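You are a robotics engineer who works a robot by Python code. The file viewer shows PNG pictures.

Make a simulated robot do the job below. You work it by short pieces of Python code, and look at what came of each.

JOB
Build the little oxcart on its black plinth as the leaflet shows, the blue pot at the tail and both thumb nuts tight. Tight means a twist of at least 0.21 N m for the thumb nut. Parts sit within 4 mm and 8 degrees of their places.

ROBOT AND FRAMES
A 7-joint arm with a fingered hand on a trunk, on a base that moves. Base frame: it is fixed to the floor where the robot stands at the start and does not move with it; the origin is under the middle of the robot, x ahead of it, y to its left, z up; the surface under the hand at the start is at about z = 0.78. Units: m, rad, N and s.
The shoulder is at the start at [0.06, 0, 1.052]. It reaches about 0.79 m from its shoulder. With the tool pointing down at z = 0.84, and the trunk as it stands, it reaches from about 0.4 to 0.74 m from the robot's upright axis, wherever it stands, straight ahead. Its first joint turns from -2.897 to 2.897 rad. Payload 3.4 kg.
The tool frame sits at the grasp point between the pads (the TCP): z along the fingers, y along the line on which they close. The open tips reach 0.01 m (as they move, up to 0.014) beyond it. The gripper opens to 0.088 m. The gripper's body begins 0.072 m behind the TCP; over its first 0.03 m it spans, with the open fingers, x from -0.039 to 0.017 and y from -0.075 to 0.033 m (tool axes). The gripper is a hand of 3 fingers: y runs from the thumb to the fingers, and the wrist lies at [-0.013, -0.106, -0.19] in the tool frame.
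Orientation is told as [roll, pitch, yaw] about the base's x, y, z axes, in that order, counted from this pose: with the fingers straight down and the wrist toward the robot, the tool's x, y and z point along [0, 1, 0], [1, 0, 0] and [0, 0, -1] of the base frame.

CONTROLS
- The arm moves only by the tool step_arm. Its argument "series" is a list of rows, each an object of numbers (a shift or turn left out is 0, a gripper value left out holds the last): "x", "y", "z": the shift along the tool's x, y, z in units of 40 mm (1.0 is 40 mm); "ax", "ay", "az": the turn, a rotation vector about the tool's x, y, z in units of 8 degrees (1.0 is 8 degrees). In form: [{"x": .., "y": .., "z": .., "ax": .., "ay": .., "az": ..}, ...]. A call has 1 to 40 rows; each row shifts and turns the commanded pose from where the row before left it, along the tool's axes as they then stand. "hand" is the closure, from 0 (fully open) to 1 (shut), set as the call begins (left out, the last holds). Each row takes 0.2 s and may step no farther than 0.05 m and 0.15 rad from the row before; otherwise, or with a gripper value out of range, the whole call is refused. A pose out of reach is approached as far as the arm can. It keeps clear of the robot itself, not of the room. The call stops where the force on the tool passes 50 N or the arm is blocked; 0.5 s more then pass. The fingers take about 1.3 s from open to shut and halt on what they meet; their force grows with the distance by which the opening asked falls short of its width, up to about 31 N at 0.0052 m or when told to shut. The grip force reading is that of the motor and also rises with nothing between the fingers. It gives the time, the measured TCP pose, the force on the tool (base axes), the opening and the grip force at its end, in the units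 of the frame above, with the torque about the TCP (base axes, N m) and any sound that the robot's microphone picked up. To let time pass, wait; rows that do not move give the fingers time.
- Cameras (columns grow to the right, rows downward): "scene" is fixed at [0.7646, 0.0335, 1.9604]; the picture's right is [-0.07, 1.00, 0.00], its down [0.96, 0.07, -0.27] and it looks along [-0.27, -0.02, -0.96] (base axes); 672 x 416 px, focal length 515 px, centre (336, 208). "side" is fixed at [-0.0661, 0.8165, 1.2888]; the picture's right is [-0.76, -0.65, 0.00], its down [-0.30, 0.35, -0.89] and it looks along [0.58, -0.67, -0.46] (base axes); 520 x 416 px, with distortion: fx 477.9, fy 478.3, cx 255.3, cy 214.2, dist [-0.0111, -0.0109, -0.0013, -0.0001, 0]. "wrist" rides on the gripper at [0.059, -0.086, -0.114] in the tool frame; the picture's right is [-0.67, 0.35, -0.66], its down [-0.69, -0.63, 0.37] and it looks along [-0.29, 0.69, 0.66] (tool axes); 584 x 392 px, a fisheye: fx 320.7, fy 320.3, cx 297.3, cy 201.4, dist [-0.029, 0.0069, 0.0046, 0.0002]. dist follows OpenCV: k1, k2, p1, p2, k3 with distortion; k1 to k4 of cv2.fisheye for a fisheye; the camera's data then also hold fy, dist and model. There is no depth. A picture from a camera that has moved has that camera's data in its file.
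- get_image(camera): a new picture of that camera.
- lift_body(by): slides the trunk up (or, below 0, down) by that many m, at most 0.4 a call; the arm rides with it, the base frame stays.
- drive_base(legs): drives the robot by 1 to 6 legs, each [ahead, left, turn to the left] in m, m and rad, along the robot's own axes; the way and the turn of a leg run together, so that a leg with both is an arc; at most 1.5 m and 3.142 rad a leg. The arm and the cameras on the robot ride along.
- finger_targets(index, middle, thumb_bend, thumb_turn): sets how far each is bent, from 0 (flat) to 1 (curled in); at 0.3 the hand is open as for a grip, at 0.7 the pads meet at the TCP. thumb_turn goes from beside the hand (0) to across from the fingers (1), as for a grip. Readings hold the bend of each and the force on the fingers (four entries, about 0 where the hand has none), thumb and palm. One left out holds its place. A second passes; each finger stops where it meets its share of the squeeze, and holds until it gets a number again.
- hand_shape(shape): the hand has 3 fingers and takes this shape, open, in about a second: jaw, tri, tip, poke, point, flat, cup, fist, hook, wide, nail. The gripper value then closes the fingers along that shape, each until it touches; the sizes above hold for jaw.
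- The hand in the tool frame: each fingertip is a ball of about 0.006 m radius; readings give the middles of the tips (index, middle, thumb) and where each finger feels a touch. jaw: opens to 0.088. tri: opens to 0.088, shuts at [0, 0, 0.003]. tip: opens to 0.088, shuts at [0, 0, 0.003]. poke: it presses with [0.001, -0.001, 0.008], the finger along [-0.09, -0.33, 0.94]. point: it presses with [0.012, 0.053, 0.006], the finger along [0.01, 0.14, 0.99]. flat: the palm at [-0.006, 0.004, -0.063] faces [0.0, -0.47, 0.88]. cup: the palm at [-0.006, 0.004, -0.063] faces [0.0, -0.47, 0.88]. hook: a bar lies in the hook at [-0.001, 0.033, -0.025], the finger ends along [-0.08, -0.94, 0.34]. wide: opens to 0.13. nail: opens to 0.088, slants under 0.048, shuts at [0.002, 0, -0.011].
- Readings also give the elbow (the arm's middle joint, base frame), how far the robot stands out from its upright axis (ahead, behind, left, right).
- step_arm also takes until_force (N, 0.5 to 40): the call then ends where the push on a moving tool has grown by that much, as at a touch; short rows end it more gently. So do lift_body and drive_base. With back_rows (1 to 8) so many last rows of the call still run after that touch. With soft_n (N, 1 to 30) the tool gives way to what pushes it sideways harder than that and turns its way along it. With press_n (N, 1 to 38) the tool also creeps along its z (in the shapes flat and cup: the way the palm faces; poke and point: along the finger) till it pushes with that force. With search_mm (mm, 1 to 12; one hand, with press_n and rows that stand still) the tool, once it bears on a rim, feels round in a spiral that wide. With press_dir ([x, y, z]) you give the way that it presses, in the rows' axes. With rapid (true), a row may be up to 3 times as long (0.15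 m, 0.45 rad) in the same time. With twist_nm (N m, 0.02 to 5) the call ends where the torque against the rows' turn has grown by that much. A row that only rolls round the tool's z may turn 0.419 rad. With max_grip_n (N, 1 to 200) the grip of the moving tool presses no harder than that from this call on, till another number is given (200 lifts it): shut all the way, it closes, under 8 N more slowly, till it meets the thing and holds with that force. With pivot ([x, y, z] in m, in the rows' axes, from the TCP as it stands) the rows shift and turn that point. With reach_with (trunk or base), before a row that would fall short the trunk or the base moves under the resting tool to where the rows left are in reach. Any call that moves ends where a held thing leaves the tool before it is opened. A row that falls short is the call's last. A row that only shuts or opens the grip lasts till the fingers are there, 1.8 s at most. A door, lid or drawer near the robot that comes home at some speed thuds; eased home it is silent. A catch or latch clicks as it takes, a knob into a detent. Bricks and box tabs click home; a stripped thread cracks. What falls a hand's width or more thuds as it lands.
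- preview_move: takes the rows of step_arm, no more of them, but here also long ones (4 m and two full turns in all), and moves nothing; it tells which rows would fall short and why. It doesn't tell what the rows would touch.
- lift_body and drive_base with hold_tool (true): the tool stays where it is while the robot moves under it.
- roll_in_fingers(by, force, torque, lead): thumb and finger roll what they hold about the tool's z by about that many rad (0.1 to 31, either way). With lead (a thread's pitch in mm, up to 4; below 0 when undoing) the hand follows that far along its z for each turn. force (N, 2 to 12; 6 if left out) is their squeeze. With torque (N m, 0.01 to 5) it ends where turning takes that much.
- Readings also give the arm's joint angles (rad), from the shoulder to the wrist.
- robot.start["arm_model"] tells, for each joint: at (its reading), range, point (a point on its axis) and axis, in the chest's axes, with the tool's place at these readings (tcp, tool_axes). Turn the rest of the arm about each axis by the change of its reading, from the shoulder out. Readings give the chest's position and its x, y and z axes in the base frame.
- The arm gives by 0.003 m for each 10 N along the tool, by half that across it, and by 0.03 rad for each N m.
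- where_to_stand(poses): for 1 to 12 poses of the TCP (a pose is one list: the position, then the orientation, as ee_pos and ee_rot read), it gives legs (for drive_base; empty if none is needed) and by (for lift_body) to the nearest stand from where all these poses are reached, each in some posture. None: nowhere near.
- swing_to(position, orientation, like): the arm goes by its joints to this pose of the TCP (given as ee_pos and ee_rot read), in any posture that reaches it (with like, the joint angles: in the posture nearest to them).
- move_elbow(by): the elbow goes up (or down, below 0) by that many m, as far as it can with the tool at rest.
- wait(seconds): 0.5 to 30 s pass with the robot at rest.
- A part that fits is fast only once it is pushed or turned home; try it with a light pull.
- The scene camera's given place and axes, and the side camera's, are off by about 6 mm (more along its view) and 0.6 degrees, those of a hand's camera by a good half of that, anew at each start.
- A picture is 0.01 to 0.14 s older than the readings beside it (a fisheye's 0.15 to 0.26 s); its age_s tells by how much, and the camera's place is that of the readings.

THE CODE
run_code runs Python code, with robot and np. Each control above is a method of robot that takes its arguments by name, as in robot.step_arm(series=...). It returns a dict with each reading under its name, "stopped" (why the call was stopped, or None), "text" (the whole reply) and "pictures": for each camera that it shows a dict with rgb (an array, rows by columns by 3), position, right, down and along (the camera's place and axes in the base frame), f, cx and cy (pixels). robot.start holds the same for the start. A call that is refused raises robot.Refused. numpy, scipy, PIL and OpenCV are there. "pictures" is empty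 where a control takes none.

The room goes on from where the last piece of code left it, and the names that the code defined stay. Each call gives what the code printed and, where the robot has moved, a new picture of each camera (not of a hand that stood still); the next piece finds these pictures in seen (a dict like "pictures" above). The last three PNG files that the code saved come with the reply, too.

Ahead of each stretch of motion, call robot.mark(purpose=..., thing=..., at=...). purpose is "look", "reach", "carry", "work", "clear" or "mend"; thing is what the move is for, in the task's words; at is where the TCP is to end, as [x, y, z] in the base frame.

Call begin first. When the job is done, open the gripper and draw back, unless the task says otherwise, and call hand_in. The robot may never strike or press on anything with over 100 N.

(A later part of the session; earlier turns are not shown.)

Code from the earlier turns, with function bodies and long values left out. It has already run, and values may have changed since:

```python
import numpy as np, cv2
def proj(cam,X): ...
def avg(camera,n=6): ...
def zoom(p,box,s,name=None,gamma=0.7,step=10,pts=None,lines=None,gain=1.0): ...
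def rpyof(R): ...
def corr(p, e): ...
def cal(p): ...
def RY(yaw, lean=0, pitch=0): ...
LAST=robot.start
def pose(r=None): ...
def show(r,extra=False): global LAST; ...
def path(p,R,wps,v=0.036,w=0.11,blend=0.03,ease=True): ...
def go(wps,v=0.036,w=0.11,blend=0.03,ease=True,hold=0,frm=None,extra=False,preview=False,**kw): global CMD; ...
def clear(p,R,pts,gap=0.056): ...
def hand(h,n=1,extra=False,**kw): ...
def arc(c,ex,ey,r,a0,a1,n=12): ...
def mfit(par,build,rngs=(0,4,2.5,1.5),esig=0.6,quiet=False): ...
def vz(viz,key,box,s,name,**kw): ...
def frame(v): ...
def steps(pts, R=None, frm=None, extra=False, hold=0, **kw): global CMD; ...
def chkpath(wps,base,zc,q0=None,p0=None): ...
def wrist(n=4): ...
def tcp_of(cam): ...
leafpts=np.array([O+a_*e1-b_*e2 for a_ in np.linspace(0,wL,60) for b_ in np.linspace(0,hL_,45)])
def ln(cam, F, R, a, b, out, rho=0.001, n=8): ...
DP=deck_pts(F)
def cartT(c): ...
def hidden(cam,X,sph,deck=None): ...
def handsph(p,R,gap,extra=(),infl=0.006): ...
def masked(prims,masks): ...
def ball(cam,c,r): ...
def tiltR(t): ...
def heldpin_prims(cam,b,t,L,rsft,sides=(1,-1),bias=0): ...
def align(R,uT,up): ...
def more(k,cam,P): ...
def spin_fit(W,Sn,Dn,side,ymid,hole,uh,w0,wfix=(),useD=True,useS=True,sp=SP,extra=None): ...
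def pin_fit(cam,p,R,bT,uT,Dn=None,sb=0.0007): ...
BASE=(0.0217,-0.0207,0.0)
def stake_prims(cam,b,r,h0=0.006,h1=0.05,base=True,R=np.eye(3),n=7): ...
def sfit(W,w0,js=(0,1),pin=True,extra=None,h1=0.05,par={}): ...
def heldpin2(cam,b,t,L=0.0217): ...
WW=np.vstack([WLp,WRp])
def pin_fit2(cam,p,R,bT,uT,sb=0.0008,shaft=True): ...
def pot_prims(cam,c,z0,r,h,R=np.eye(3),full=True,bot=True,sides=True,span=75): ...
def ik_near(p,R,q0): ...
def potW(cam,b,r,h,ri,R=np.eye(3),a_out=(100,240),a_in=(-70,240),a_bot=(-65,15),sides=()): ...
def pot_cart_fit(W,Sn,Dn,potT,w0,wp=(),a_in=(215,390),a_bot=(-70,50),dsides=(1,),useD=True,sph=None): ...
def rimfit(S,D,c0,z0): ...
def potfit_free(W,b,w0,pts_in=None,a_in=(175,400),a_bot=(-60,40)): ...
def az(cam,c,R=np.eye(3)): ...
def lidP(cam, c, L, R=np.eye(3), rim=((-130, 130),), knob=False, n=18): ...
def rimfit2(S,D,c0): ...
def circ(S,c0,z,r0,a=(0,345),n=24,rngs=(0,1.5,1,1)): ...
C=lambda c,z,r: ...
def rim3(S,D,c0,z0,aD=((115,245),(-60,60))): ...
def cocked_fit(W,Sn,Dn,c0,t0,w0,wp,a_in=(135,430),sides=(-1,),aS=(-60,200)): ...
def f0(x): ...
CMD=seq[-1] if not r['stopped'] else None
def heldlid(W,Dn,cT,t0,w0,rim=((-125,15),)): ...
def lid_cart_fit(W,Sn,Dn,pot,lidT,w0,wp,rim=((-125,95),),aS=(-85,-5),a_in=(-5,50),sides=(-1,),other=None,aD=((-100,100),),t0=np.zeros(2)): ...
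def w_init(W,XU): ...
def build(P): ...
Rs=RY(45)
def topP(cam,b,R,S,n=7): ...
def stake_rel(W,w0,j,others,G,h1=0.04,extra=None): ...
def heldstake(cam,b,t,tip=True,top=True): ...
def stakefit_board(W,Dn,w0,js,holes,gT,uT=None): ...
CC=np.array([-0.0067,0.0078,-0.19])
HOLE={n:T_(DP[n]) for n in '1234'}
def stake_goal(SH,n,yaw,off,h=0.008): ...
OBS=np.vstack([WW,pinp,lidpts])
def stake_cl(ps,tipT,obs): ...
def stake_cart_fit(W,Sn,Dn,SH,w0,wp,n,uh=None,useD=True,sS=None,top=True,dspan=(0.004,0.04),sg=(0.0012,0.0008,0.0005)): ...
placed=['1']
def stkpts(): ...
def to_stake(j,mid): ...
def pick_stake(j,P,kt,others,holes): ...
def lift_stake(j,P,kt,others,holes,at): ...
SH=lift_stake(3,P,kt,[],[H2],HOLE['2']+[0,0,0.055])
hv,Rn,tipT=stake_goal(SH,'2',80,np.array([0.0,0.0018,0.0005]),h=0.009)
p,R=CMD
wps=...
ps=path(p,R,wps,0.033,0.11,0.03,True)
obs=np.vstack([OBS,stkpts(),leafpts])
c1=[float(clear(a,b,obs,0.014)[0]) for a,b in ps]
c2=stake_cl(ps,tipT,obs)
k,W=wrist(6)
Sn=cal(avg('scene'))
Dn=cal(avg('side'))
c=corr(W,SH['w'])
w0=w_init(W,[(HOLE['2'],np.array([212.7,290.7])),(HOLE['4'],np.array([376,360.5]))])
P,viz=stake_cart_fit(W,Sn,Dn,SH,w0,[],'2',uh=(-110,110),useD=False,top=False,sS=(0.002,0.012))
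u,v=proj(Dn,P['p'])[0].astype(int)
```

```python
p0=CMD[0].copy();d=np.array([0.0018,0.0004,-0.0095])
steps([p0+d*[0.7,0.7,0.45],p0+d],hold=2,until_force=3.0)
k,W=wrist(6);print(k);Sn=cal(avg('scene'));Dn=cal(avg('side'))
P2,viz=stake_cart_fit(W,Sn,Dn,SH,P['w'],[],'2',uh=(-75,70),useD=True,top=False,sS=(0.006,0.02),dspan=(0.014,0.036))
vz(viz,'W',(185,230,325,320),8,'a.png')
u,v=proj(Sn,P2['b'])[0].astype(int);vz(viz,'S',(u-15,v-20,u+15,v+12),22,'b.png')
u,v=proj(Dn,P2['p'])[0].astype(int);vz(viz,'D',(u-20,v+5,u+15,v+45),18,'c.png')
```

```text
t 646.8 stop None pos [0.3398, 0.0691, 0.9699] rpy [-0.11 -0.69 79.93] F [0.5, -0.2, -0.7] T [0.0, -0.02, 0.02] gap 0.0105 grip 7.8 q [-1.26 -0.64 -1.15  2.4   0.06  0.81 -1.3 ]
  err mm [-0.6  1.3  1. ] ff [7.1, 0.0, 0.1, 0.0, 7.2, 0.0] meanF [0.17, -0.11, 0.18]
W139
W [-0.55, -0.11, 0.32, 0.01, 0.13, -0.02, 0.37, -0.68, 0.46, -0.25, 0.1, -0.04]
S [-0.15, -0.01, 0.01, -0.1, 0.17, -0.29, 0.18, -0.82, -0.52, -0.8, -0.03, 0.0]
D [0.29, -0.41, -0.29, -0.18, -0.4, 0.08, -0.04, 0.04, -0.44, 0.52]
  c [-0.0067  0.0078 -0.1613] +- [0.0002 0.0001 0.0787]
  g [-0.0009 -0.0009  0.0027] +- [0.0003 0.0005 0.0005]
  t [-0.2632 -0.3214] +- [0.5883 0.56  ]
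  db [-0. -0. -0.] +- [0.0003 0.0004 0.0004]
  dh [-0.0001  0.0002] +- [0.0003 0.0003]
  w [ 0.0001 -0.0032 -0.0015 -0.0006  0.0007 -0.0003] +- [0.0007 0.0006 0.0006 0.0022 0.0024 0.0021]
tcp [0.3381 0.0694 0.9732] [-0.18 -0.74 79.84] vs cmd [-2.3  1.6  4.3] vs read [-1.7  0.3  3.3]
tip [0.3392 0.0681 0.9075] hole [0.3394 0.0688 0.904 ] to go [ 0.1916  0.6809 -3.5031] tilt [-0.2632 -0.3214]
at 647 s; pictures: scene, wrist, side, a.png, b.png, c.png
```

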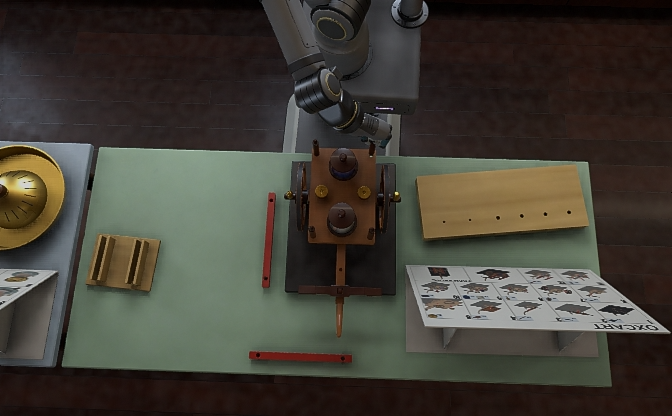

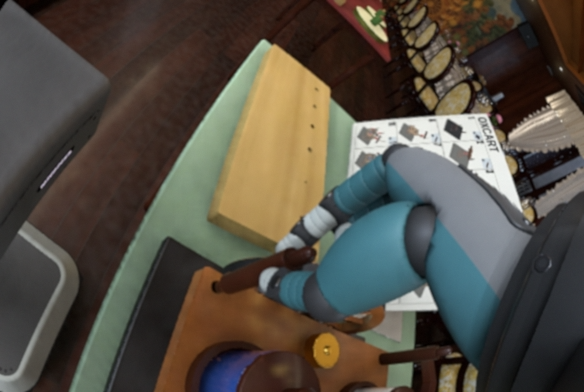

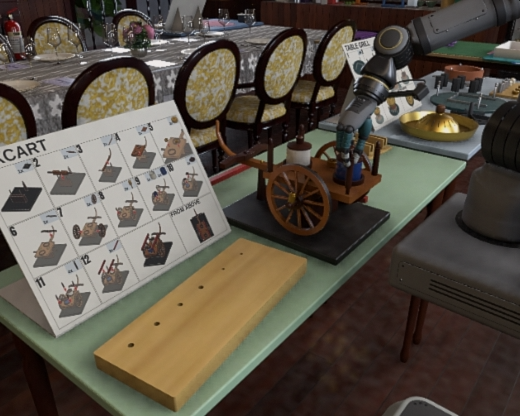

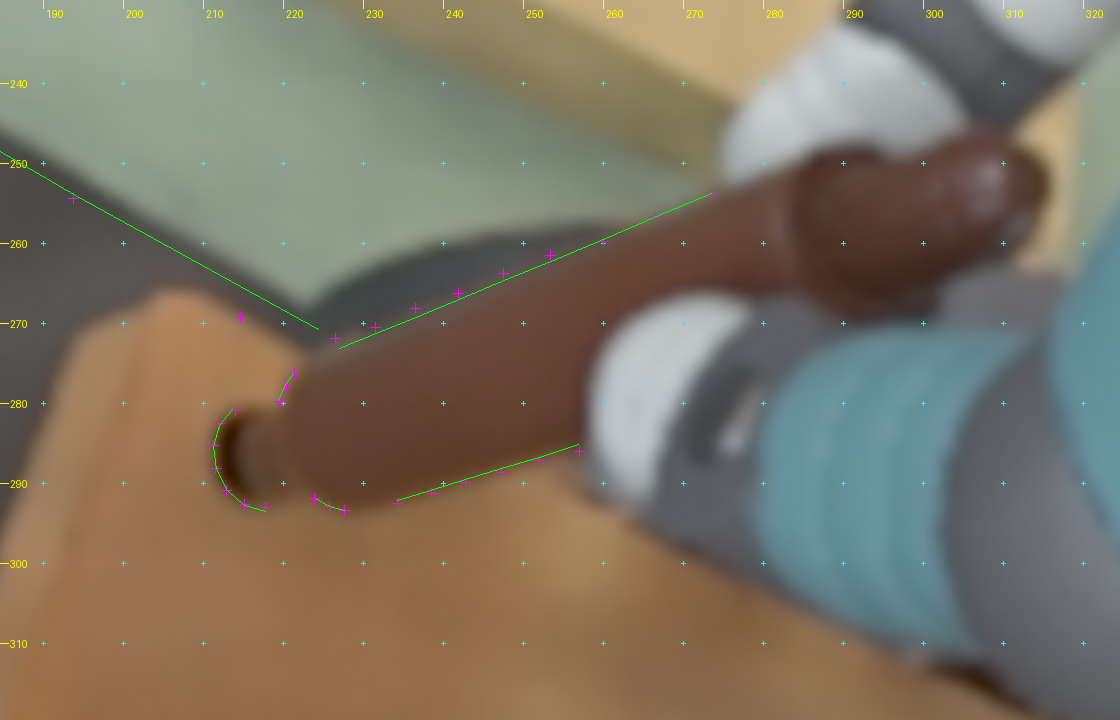

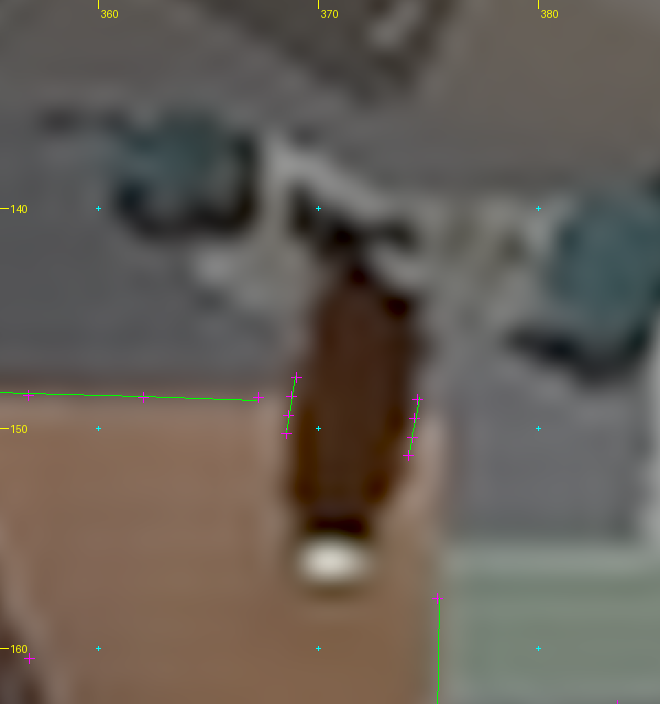

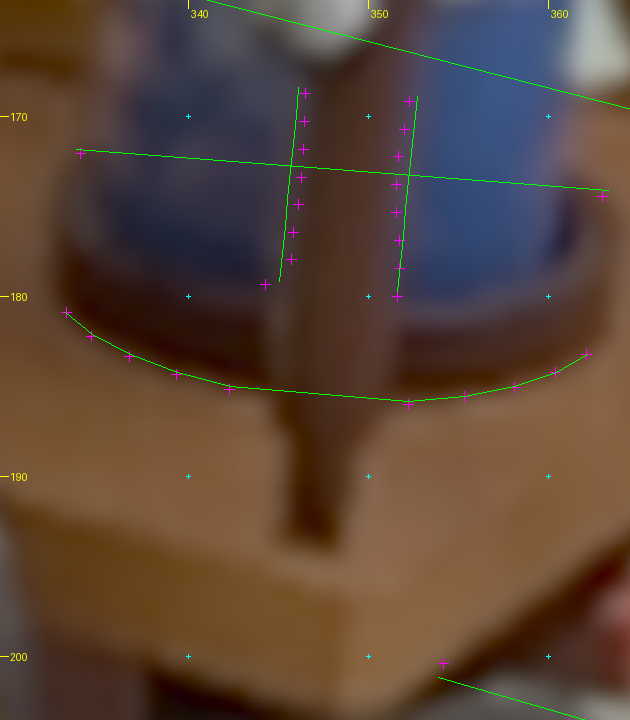

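```python
p0=CMD[0].copy();z0=pose()[0][2]
steps([p0+[0.0001,0.0003,-z] for z in (0.0015,0.003,0.0045,0.0065,0.0085,0.0105,0.0125,0.014,0.0152,0.0164)],hold=2,until_force=2.6)
print('travel',(z0-pose()[0][2])*1000,LAST.get('touch'))
k,W=wrist(6);print(k);Sn=cal(avg('scene'));Dn=cal(avg('side'))
P3,viz=stake_cart_fit(W,Sn,Dn,SH,P2['w'],[],'2',uh=None,useD=True,top=False,sS=(0.006,0.02),dspan=(0.024,0.04))
vz(viz,'W',(185,230,325,320),8,'a.png');zoom(Dn,(330,165,365,205),22,'c.png',gamma=0.7)
```

```text
t 649.5 stop stopped in row 11: the force on the tool changed by as much as was asked; the commanded pose now lies on the row's line, as far along as the tool got pos [0.3402, 0.0693, 0.958] rpy [-0.11 -0.69 79.93] F [-0.7, -0.1, 1.3] T [-0.03, -0.04, 0.02] gap 0.0107 grip 7.8 q [-1.31 -0.63 -1.21  2.42  0.07  0.77 -1.33]
  err mm [-0.3  1.2  5.5] ff [7.6, 0.0, 0.0, 0.0, 7.6, 0.0] meanF None
travel 11.900000000000022 [[0.0, 0.0045, 0.0029], None, [0.0001, -0.0073, 0.0018]]
W140
W [-1.36, -0.5, 0.0, 0.13, -0.71, -0.15, -1.15, -0.34, 0.48, -0.04, -0.03]
S [-0.11, -0.03, 0.05, -0.05, 0.09, -0.36, 0.16, -0.86, -0.54, -0.76, -0.17, -0.03]
D [0.27, -0.43, -0.34, -0.31, -0.44, 0.19, -0.04, 0.05, 0.31, -0.48]
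  c [-0.0066  0.0078 -0.1828] +- [0.0002 0.0001 0.0794]
  g [-0.0007 -0.0003  0.0027] +- [0.0003 0.0005 0.0005]
  t [-1.045  -0.5845] +- [0.5862 0.5499]
  db [ 0.0002  0.0001 -0.    ] +- [0.0004 0.0004 0.0004]
  dh [0. 0.] +- [0.0005 0.0005]
  w [-0.0008 -0.0037 -0.     -0.0044  0.0006 -0.0049] +- [0.0006 0.0006 0.0006 0.0023 0.0024 0.0022]
tcp [0.3384 0.0698 0.9563] [-0.43 -0.38 79.89] vs cmd None vs read [-1.8  0.5 -1.7]
tip [0.3396 0.0683 0.8906] hole [0.3395 0.0686 0.904 ] to go [-0.086   0.3639 13.4716] tilt [-1.045  -0.5845]
at 649 s; pictures: scene, wrist, side, a.png, c.png
```

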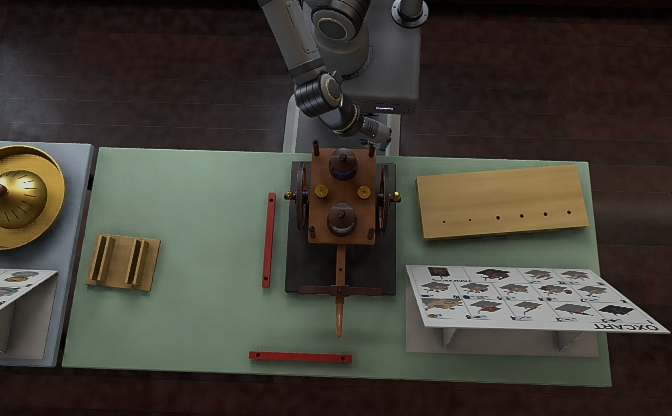

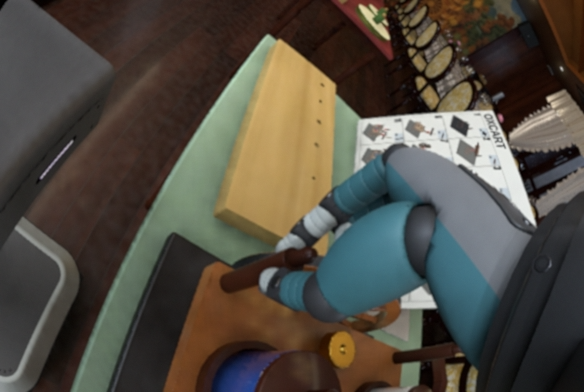

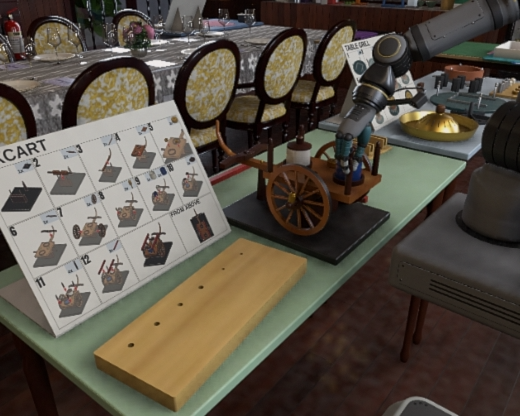

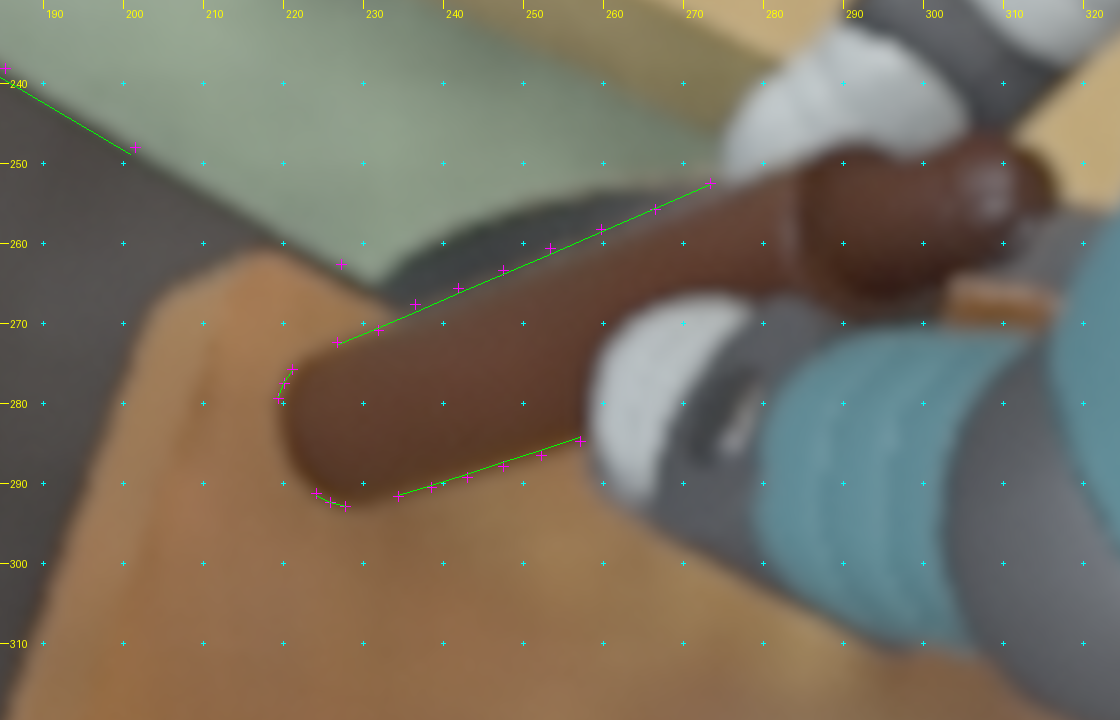

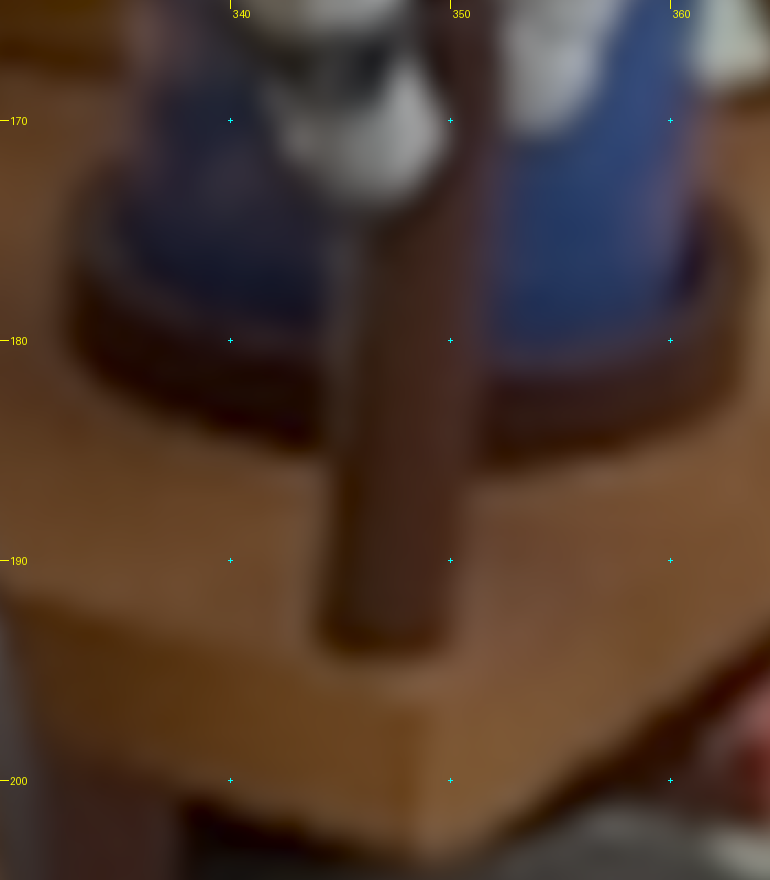

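```python
placed.append('2')
Sn=cal(avg('scene',12)) if avg.__code__.co_argcount>1 else cal(avg('scene'))
R1=np.array([[0.4268,-0.1554,0.7925],[0.611,-0.148,0.7925]]);R2=np.array([[0.779,-0.146,0.7925],[0.772,0.038,0.7925]])
zoom(Sn,(245,185,295,295),8,'a.png',pts=proj(Sn,R1));zoom(Sn,(240,340,360,372),9,'b.png',pts=proj(Sn,R2))
```

```text
at 649 s; pictures: a.png, b.png
```

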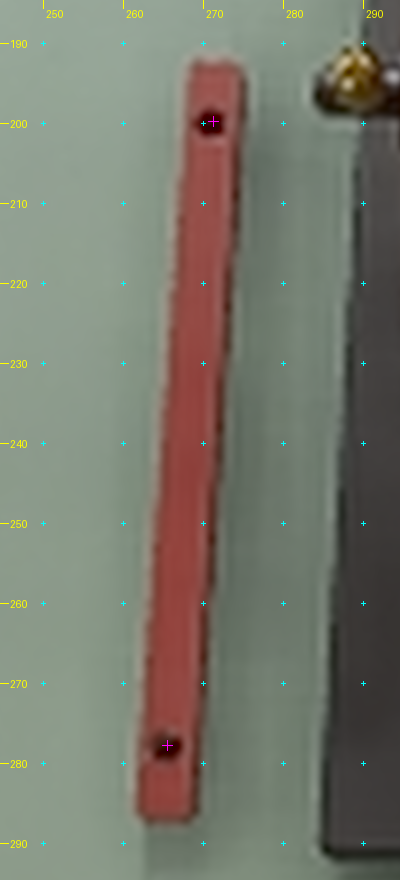

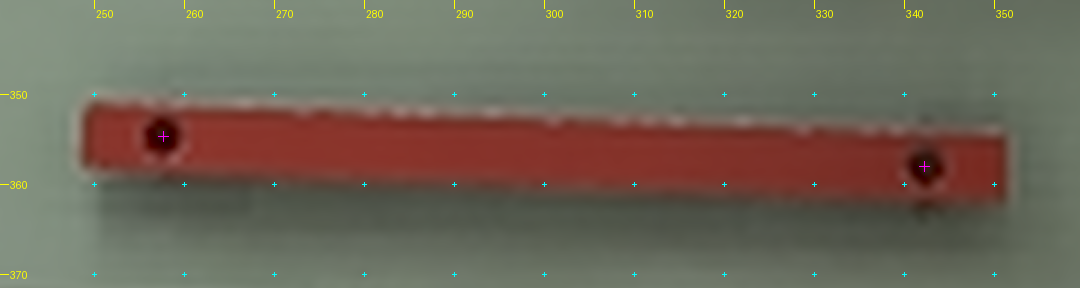

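```python
RL=dict(hl=0.111,hw=0.0075,h=0.013,hx=0.092,r=0.0045)
def rail_prims(cam,v,d=RL,holes=(1,-1),n=14,crease=False,hang=(0,330),ends=True):
    # v: pose6 of the middle of the top face
    F,R=frame(v);c=R.T@(cam['position']-v[:3]);hl,hw,h=d['hl'],d['hw'],d['h'];o=[]
    for s in (1,-1):
        low=c[1]*s>hw+0.02
        for a,b in ((-hl+0.004,-0.005),(0.005,hl-0.004)):
            o.append(ln(cam,F,R,(a,s*hw,-h*low),(b,s*hw,-h*low),(0,s,-1 if low else 1),0.0008,n))
            if low and crease: o.append(ln(cam,F,R,(a,s*hw,0),(b,s*hw,0),(0,s,1),0.0002,n))
    if ends:
      for s in (1,-1):
        low=c[0]*s>hl+0.02
        o.append(ln(cam,F,R,(s*hl,-hw+0.003,-h*low),(s*hl,hw-0.003,-h*low),(s,0,-1 if low else 1),0.0008,4))
    for s in holes: o.append(arc(F(s*d['hx'],0,0),R[:,0],R[:,1],d['r'],hang[0],hang[1],12))
    return o
def rail0(H): 
    m=H.mean(0);e=H[1]-H[0];return np.array([*m,0,0,np.degrees(np.arctan2(e[1],e[0]))])
V1,V2=rail0(R1),rail0(R2)
def b_(P):
    d=dict(RL,hl=P['hl'],hw=P['hw'],hx=P['hx'],r=P['r'])
    return [('S',Sn,rail_prims(Sn,P['a'],d)+rail_prims(Sn,P['b'],d))]
s6=np.array([.002,.002,1e-5,1e-3,1e-3,1.0])
P,viz=mfit(dict(a=(V1,s6),b=(V2,s6),hl=(0.111,0.002),hw=(0.0075,0.001),hx=(0.092,0.001),r=(0.0045,0.001)),b_,rngs=(2,2,1.5,1.2))
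V1,V2=P['a'].copy(),P['b'].copy()
vz(viz,'S',(245,185,295,295),8,'a.png');vz(viz,'S',(240,340,360,372),9,'b.png')
print(np.linalg.norm(HOLE['1']-HOLE['3']),np.linalg.norm(HOLE['2']-HOLE['4']))
```

```text
S [-0.16, -0.22, 0.04, 0.12, 0.07, 0.17, -0.11, -0.08, 0.2, 0.15, -0.04, -0.14, 0.07, -0.08, -0.03, 0.07]
  a [ 0.5196 -0.1519  0.7925  0.     -0.      2.4295] +- [0.0003 0.0002 0.     0.001  0.001  0.1392]
  b [ 0.7756 -0.054   0.7925 -0.      0.     92.2647] +- [0.0002 0.0003 0.     0.001  0.001  0.1261]
  hl 0.1119 +- 0.0003
  hw 0.0079 +- 0.0001
  hx 0.0923 +- 0.0003
  r 0.0038 +- 0.0002
0.1842917055322336 0.1842917055322336
at 649 s; pictures: a.png, b.png
```

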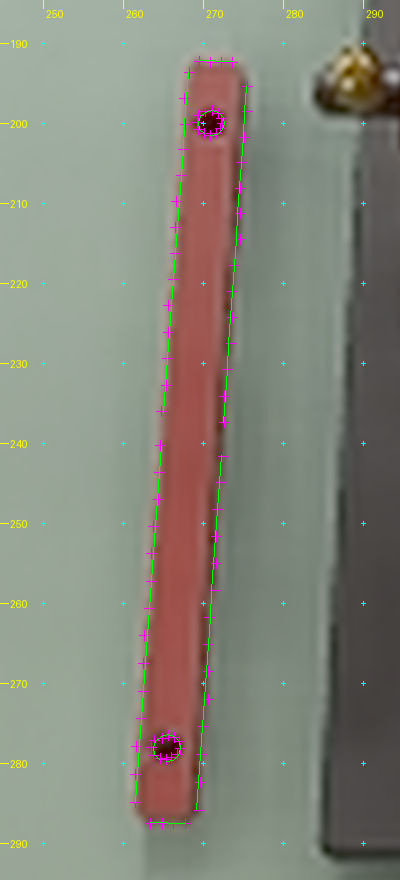

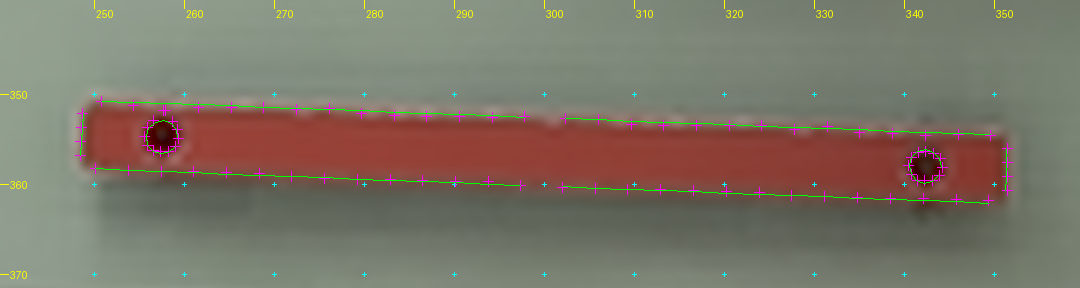

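```python
RL.update(hl=0.1117,hw=0.0076,hx=0.0922,r=0.0043)
GR=np.array([-0.002,-0.0015,0.003]);ZR=0.7873
Rr=RY(90+V1[5]);off=np.array([-0.001,0.002,0.0005])
tg=np.array([*V1[:2],ZR])-Rr@GR-off;print(tg)
p,R=pose();p1=p+[0,0,0.058]
wps=[(np.array([0.42,-0.06,1.03]),RY(86)),(np.array([0.505,-0.16,0.985]),Rr),(tg+[0,-0.003,0.08],Rr),(tg+[0,0,0.022],Rr)]
ps=path(p1,R,wps,0.036,0.11,0.03,True)
obs=np.vstack([OBS,stkpts(),leafpts])
print(len(OBS),len(WW),OBS.min(0),OBS.max(0))
print([float(clear(a,b,obs,0.088 if i<4 else 0.04)[0]) for i,(a,b) in enumerate(ps)],clear(tg,Rr,obs,0.04))
q=chkpath([(p1,R)]+wps+[(tg,Rr)],BASE,1.048,np.array(LAST['joint angles']))
go([(p1,R)]+wps+[(tg,Rr)],frm=(p,R),preview=True);
# rail 2 options
for lean in (0,-8,-12,-16):
  for sh in (0,0.012,0.025):
    R2g=RY(V2[5]-90,lean);G=np.array([*V2[:2],ZR])+R2g[:,0]*[1,1,0]*-sh;t2=G-R2g@GR
    cl=[clear(t2+[0,0,z],R2g,obs,0.036) for z in np.arange(0,0.2,0.01)];m=min(cl)
    wr=t2+R2g@[-0.013,-0.106,-0.19]
    print(lean,sh,m,'wrist',wr,'dist',round(np.linalg.norm(wr-[0.15,-0.02,1.048]),3))
```

```text
[ 0.5185 -0.1525  0.7898]
1830 1728 [ 0.346  -0.1025  0.8008] [0.5214 0.1275 0.972 ]
[42.1, 42.8, 45.5, 50.3, 62.7, 64.7, 51.9, 48.7, 56.3, 49.9, 39.4, 36.6, 35.2, 34.7, 34.8] (np.float64(35.8), np.int64(18))
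[0.34  0.069 1.016] [-0.06 -0.3  -0.12  2.31  0.69  1.14 -1.75] 0.0 0.0 elbow [ 0.04 -0.03  1.31]
[ 0.42 -0.06  1.03] [ 0.38  0.14 -0.02  1.8   0.61  1.46 -2.05] 0.0 0.0 elbow [ 0.15 -0.05  1.3 ]
[ 0.505 -0.16   0.985] [ 0.5   0.7  -0.    1.14  0.54  1.66 -2.17] 0.0 0.0 elbow [ 0.25 -0.12  1.22]
[ 0.519 -0.156  0.87 ] [ 0.49  0.9   0.    1.18  0.55  1.44 -2.28] 0.0 0.0 elbow [ 0.28 -0.13  1.18]
[ 0.519 -0.153  0.812] [ 0.48  1.02  0.    1.18  0.56  1.34 -2.34] 0.0 0.0 elbow [ 0.29 -0.13  1.16]
[ 0.519 -0.153  0.79 ] [ 0.48  1.07  0.    1.16  0.57  1.32 -2.36] 0.0 0.0 elbow [ 0.3  -0.13  1.14]
17 every row is in reach
fingertips at the last pose, as now bent (base frame): [[0.516, -0.145, 0.784], [0.525, -0.155, 0.836], [0.518, -0.165, 0.785]]
0 0 (np.float64(95.4), np.int64(28)) wrist [ 0.6716 -0.0691  0.9803] dist 0.528
0 0.012 (np.float64(98.5), np.int64(28)) wrist [ 0.6721 -0.0811  0.9803] dist 0.53
0 0.025 (np.float64(102.7), np.int64(28)) wrist [ 0.6726 -0.0941  0.9803] dist 0.532
-8 0 (np.float64(103.3), np.int64(28)) wrist [ 0.6727 -0.0958  0.9769] dist 0.533
-8 0.012 (np.float64(108.2), np.int64(28)) wrist [ 0.6731 -0.1077  0.9769] dist 0.535
-8 0.025 (np.float64(114.3), np.int64(28)) wrist [ 0.6736 -0.1206  0.9769] dist 0.538
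-12 0 (np.float64(108.8), np.int64(28)) wrist [ 0.6732 -0.109   0.9738] dist 0.536
-12 0.012 (np.float64(114.3), np.int64(28)) wrist [ 0.6736 -0.1207  0.9738] dist 0.538
-12 0.025 (np.float64(121.1), np.int64(28)) wrist [ 0.6741 -0.1334  0.9738] dist 0.541
-16 0 (np.float64(114.9), np.int64(28)) wrist [ 0.6737 -0.1218  0.9698] dist 0.539
-16 0.012 (np.float64(121.1), np.int64(28)) wrist [ 0.6741 -0.1334  0.9698] dist 0.542
-16 0.025 (np.float64(128.3), np.int64(28)) wrist [ 0.6746 -0.1458  0.9698] dist 0.545
at 649 s; pictures: scene, wrist, side
```

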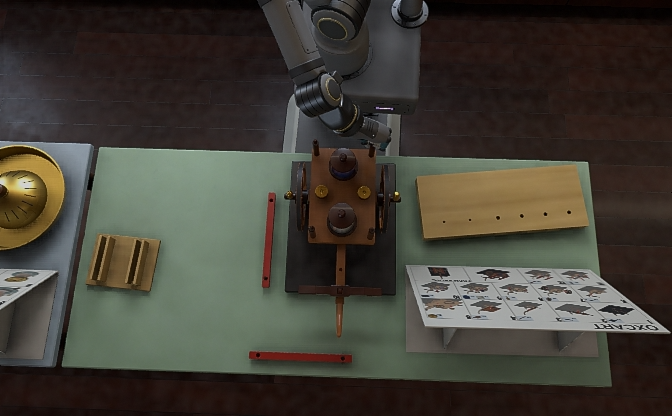

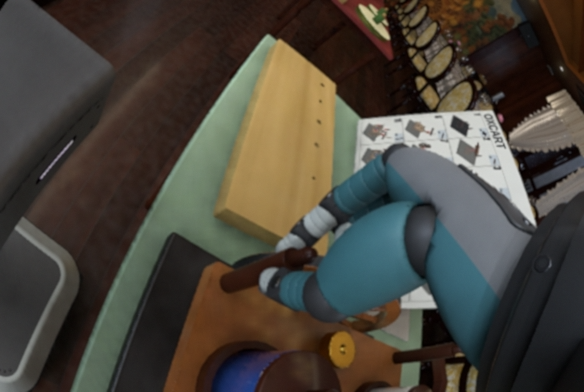

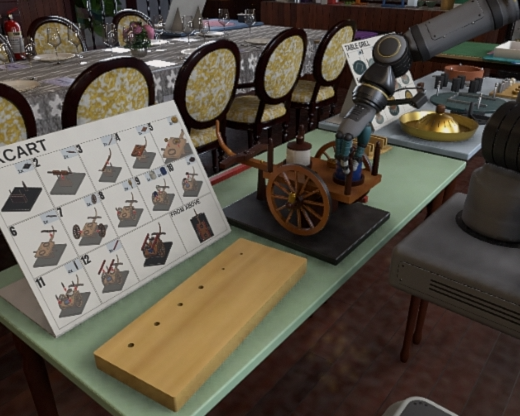

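```python
p,R=pose()
robot.mark(purpose='clear',thing='stake',at=[float(v) for v in p+[0,0,0.058]])
hand(0.70,n=2)
p,R=pose();go([(p+[0,0,0.058],R)],frm=(p,R),v=0.03)
robot.mark(purpose='reach',thing='red rail',at=[float(v) for v in tg])
c_=CMD;show(robot.hand_shape(shape='jaw'));CMD=c_
go(wps,hold=2,hand=0.6)
k,W=wrist(6);print(k,LAST['fingertips'],LAST['elbow']);Sn=cal(avg('scene'));Dn=cal(avg('side'))
F,Rz=frame(V1)
zoom(W,(0,0,584,392),2,'a.png',pts=proj(corr(W,P3['w']),np.array([F(0.0922,0,0),F(-0.0922,0,0),F(0,0,0)])))
```

```text
t 651.7 stop None pos [0.3403, 0.0693, 0.9576] rpy [-0.11 -0.69 79.93] F [0.2, -0.2, 0.8] T [0.03, 0.0, 0.04] gap 0.0275 grip 0.0 q [-1.31 -0.63 -1.22  2.42  0.07  0.77 -1.34]
t 653.0 stop None pos [0.3384, 0.0674, 1.0131] rpy [-0.11 -0.69 79.93] F [-0.4, 0.1, 0.0] T [0.0, 0.03, 0.01] gap 0.0275 grip 0.2 q [-1.18 -0.66 -1.01  2.31  0.07  0.94 -1.22]
  rows 4 err mm [-1.9 -1.9 -2.5] deg [-0. -0.  0.]
t 653.9 stop None pos [0.3385, 0.0673, 1.013] rpy [-0.11 -0.69 79.93] F [-0.2, 0.3, 1.4] T [0.06, 0.02, 0.0] gap 0.0769 grip 0.0 q [-1.18 -0.66 -1.01  2.31  0.07  0.94 -1.22]
t 657.5 stop None pos [0.5186, -0.1533, 0.8098] rpy [ 0.23  0.23 92.48] F [0.2, 0.2, -0.3] T [0.0, -0.02, 0.02] gap 0.036 grip 0.1 q [-2.12 -1.33 -2.1   1.15 -0.44  1.32 -1.84]
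  rows 17 err mm [ 0.1 -0.8 -2. ] deg [-0.24  0.22  0.05]
W141 [[0.0048, 0.0232, 0.0022], [-0.009, 0.0233, 0.0035], [-0.0003, -0.0241, 0.0024]] [0.2383, -0.2225, 1.0942]
at 658 s; pictures: scene, wrist, side, a.png
```

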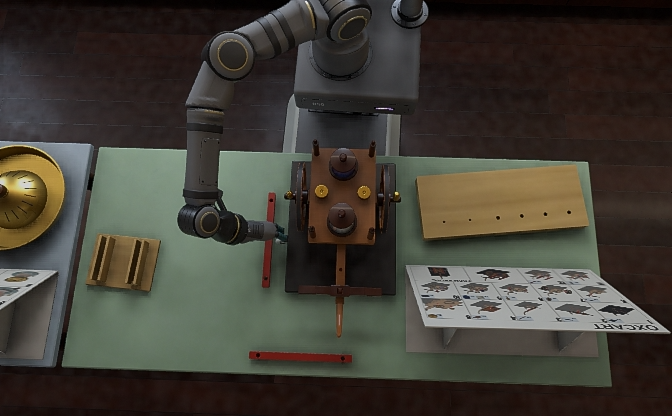

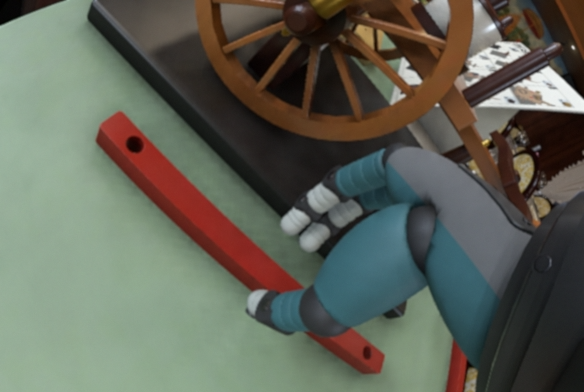

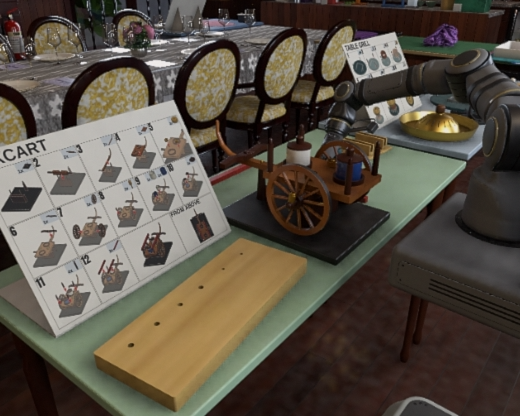

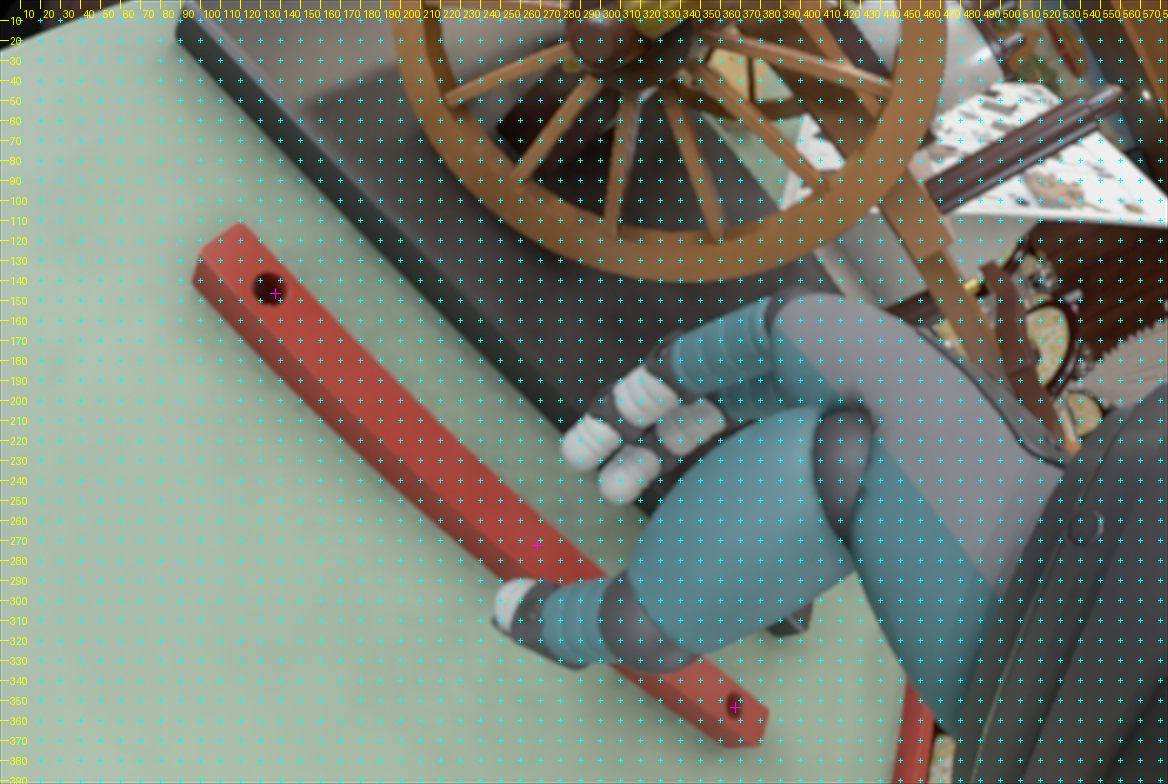

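```python
def rail_masked(cam,cam0,v,v0,sph,d=RL,**kw):
    p0=rail_prims(cam0,v0,RL,**kw);ms=[~hidden(cam0,q[1],sph) for q in p0]
    return masked(rail_prims(cam,v,d,**kw),ms)
def rail_table_fit(W,V,w0,free=False,**kw):
    c0=corr(W,w0);p,R=tcp_of(c0);sph=handsph(p,R,LAST['finger_gap'],infl=0.003)
    def b_(P):
        cam=corr(W,P['w']);d=dict(RL,**{k:P[k] for k in ('hl','hw','h','r') if k in P})
        return [('W',cam,rail_masked(cam,c0,V,V,sph,d,**kw))]
    par=dict(w=(w0,np.array([.002,.002,.002,.003,.003,.003])))
    if free: par.update(hl=(RL['hl'],0.001),hw=(RL['hw'],0.0005),h=(RL['h'],0.0005),r=(RL['r'],0.0005))
    P,viz=mfit(par,b_,rngs=(4,3,2,1.5));P['cam']=corr(W,P['w']);P['p'],P['R']=tcp_of(P['cam'])
    print('tcp',P['p'],np.degrees(rpyof(P['R'])),'vs cmd',None if CMD is None else np.round((P['p']-CMD[0])*1000,1),'vs read',np.round((P['p']-pose()[0])*1000,1))
    return P,viz
w0=w_init(W,[(F(-0.0922,0,0),np.array([134.2,144.5])),(F(0.0922,0,0),np.array([367,352.5]))])
P,viz=rail_table_fit(W,V1,w0,free=True,crease=True)
vz(viz,'W',(85,100,300,300),5,'a.png');vz(viz,'W',(290,310,400,385),8,'b.png')
kt=P['R'].T@(np.array([*V1[:2],ZR])-P['p']);print(kt,(kt-GR)*1000,'rail axis in tool',P['R'].T@Rz[:,0])
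```

```text
W [-0.02, 0.04, -0.04, 0.11, -0.07, 0.05, -0.01, -0.17, 0.06]
  w [ 0.0005 -0.0013  0.0011  0.0007  0.0003 -0.0003] +- [0.0006 0.0005 0.0004 0.0026 0.0028 0.0013]
  hl 0.112 +- 0.0002
  hw 0.0081 +- 0.0001
  h 0.0136 +- 0.0002
  r 0.0045 +- 0.0001
tcp [ 0.5175 -0.1522  0.8098] [ 0.1642  0.0129 92.5682] vs cmd [-1.1  0.3 -2. ] vs read [-1.1  1.1 -0. ]
[-0.0022  0.0002  0.0225] [-0.1894  1.6693 19.4779] rail axis in tool [-1.     -0.0024 -0.0029]
at 658 s; pictures: a.png, b.png
```

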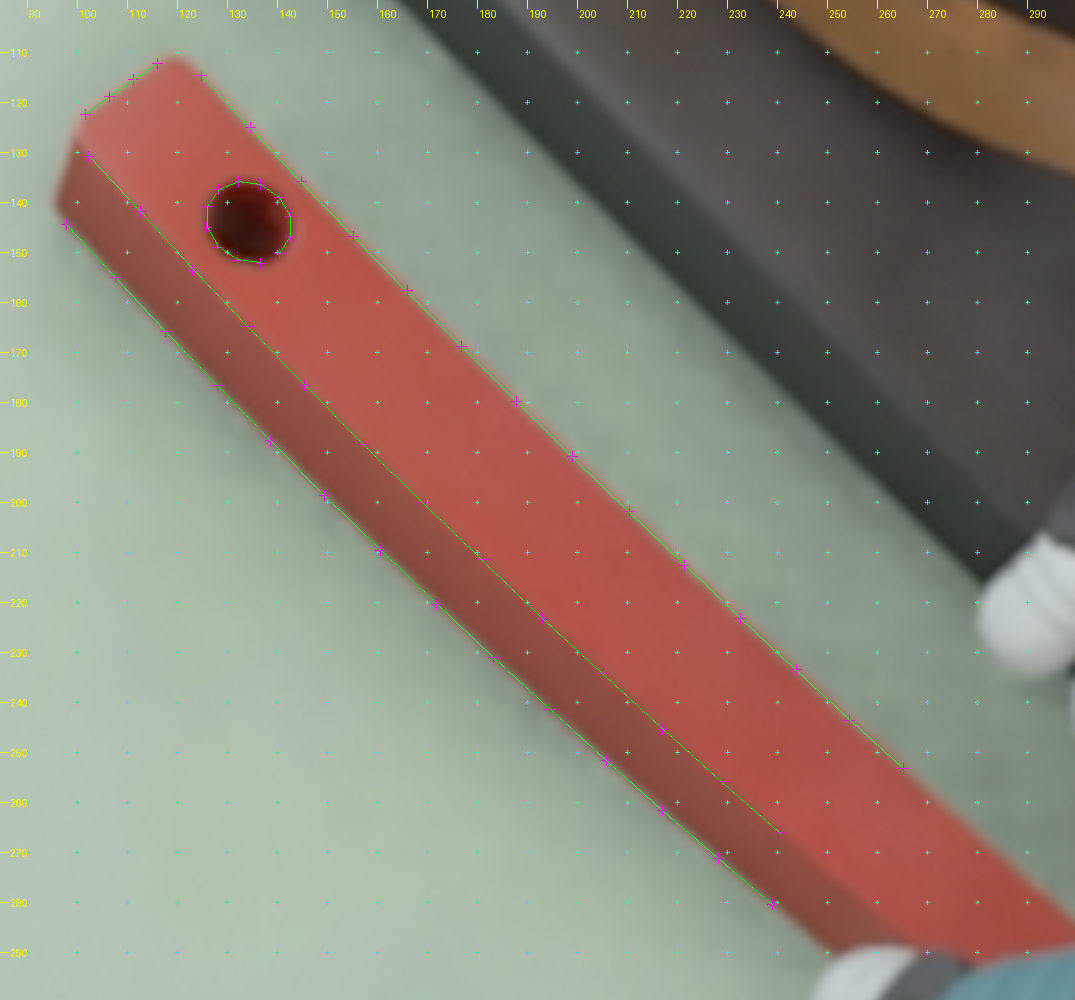

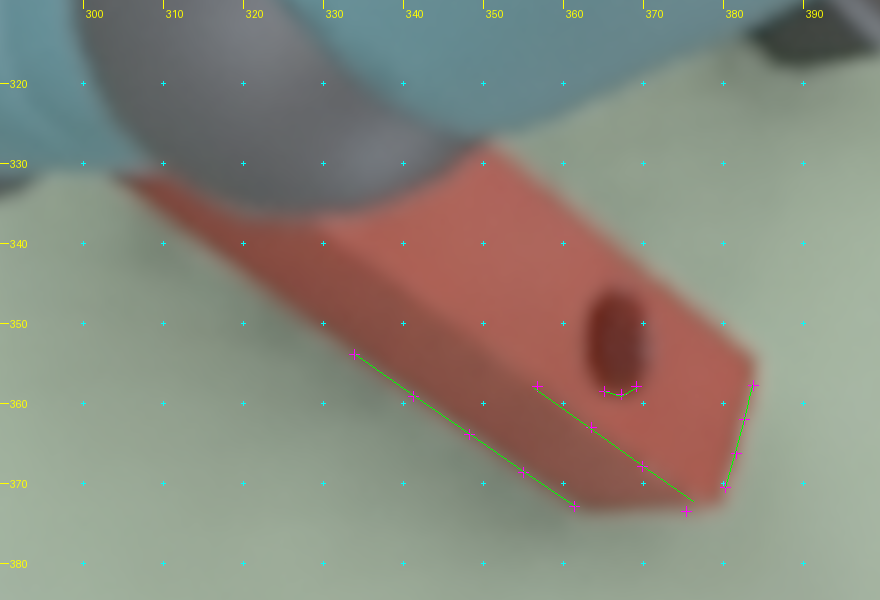

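```python
RL.update(hl=0.112,hw=0.008,h=0.0138,r=0.0045);ZR=0.7865
kt=P['R'].T@(np.array([*V1[:2],ZR])-P['p']);d=Rr@(kt-GR);p0=CMD[0].copy();print(d)
steps([p0+d*[1,1,0.3],p0+d*[1,1,0.7],p0+d],hold=2,until_force=3.5)
k,W=wrist(5);print(k)
from matplotlib.path import Path as MP
HP=MP([(238,282),(270,205),(330,160),(400,135),(600,150),(600,400),(462,400),(422,296),(354,331),(325,342),(280,340),(238,318)])
def rail_masked(cam,cam0,v,v0,sph,d=RL,**kw):
    p0=rail_prims(cam0,v0,RL,**kw);ms=[]
    for q in p0:
        if cam0.get('model')=='fisheye':
            U=proj(cam0,q[1]);ms.append(~HP.contains_points(U)&(U[:,0]>5)&(U[:,0]<579)&(U[:,1]>5)&(U[:,1]<387))
        else: ms.append(~hidden(cam0,q[1],sph))
    return masked(rail_prims(cam,v,d,**kw),ms)
P,viz=rail_table_fit(W,V1,P['w'],crease=True)
vz(viz,'W',(85,80,420,385),3,'a.png')
kt=P['R'].T@(np.array([*V1[:2],ZR])-P['p']);print(kt,(kt-GR)*1000,'rail axis in tool',P['R'].T@Rz[:,0])
```

```text
[ 0.0001  0.0017 -0.0203]
t 658.9 stop None pos [0.5181, -0.1517, 0.7905] rpy [ 0.17 -0.06 92.48] F [-0.5, -1.4, 2.5] T [0.09, -0.05, -0.01] gap 0.0356 grip 0.1 q [-2.13 -1.37 -2.11  1.14 -0.46  1.3  -1.85]
  err mm [-0.6 -0.9 -1. ] ff [0.0, 2.2, 0.1, 0.0, 0.0, 0.1] meanF [0.46, -1.32, 1.95]
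W142
Traceback (most recent call last):
  File "code271", line 5, in <module>
    from matplotlib.path import Path as MP
ModuleNotFoundError: No module named 'matplotlib'
at 659 s; pictures: scene, wrist, side
```

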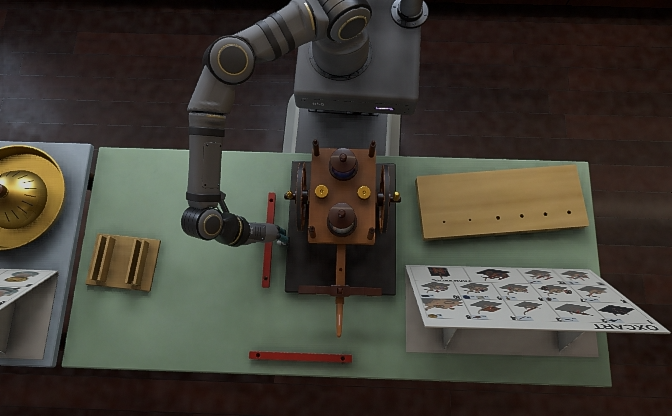

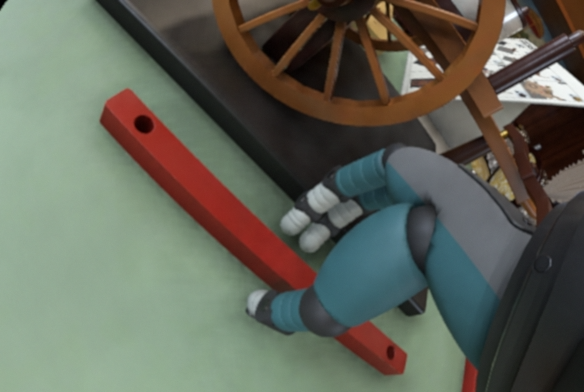

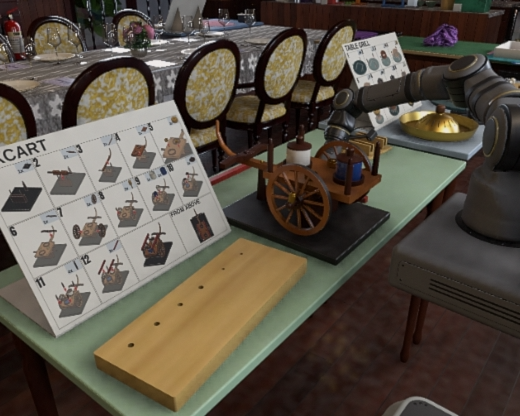

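```python
print(LAST['touch'],LAST['fingertips'])
import cv2
HPoly=np.array([(238,282),(270,205),(330,160),(400,135),(600,150),(600,400),(462,400),(422,296),(354,331),(325,342),(280,340),(238,318)],np.float32)
def inpoly(U): return np.array([cv2.pointPolygonTest(HPoly,(float(a),float(b)),False)>=0 for a,b in U])
def rail_masked(cam,cam0,v,v0,sph,d=RL,**kw):
    p0=rail_prims(cam0,v0,RL,**kw);ms=[]
    for q in p0:
        if cam0.get('model')=='fisheye':
            U=proj(cam0,q[1]);ms.append(~inpoly(U)&(U[:,0]>5)&(U[:,0]<579)&(U[:,1]>5)&(U[:,1]<387))
        else: ms.append(~hidden(cam0,q[1],sph))
    return masked(rail_prims(cam,v,d,**kw),ms)
P,viz=rail_table_fit(W,V1,P['w'],crease=True)
vz(viz,'W',(85,80,420,385),3,'a.png')
kt=P['R'].T@(np.array([*V1[:2],ZR])-P['p']);print(kt,(kt-GR)*1000,'rail axis in tool',P['R'].T@Rz[:,0])
t=LAST['touch'][1]
if t: print('touch in base',P['p']+P['R']@np.array(t))
T_=cartT(CC)[0];print(T_(DP['pl1']),T_(DP['pl4']))
```

```text
[None, [-0.0092, 0.042, -0.008], None] [[0.0048, 0.0232, 0.0022], [-0.009, 0.0228, 0.0034], [-0.0003, -0.0241, 0.0024]]
W [-0.19, -0.17, 0.08, -0.04, 0.01, 0.03, 0.24, 0.02, -0.18, 0.19]
  w [-0.0004 -0.0022  0.0013 -0.0003  0.0007 -0.0013] +- [0.0005 0.0004 0.0002 0.0024 0.0025 0.001 ]
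tcp [ 0.5174 -0.1505  0.7906] [ 0.0163  0.0498 92.4523] vs cmd [-1.2  0.4 -0.9] vs read [-0.7  1.2  0.1]
[-0.0021 -0.0015  0.0041] [-0.108  -0.0499  1.1253] rail axis in tool [-1.     -0.0004 -0.0003]
touch in base [ 0.5248 -0.1081  0.7986]
[ 0.3285 -0.1162  0.7954] [ 0.6376 -0.1003  0.7954]
at 659 s; pictures: a.png
```

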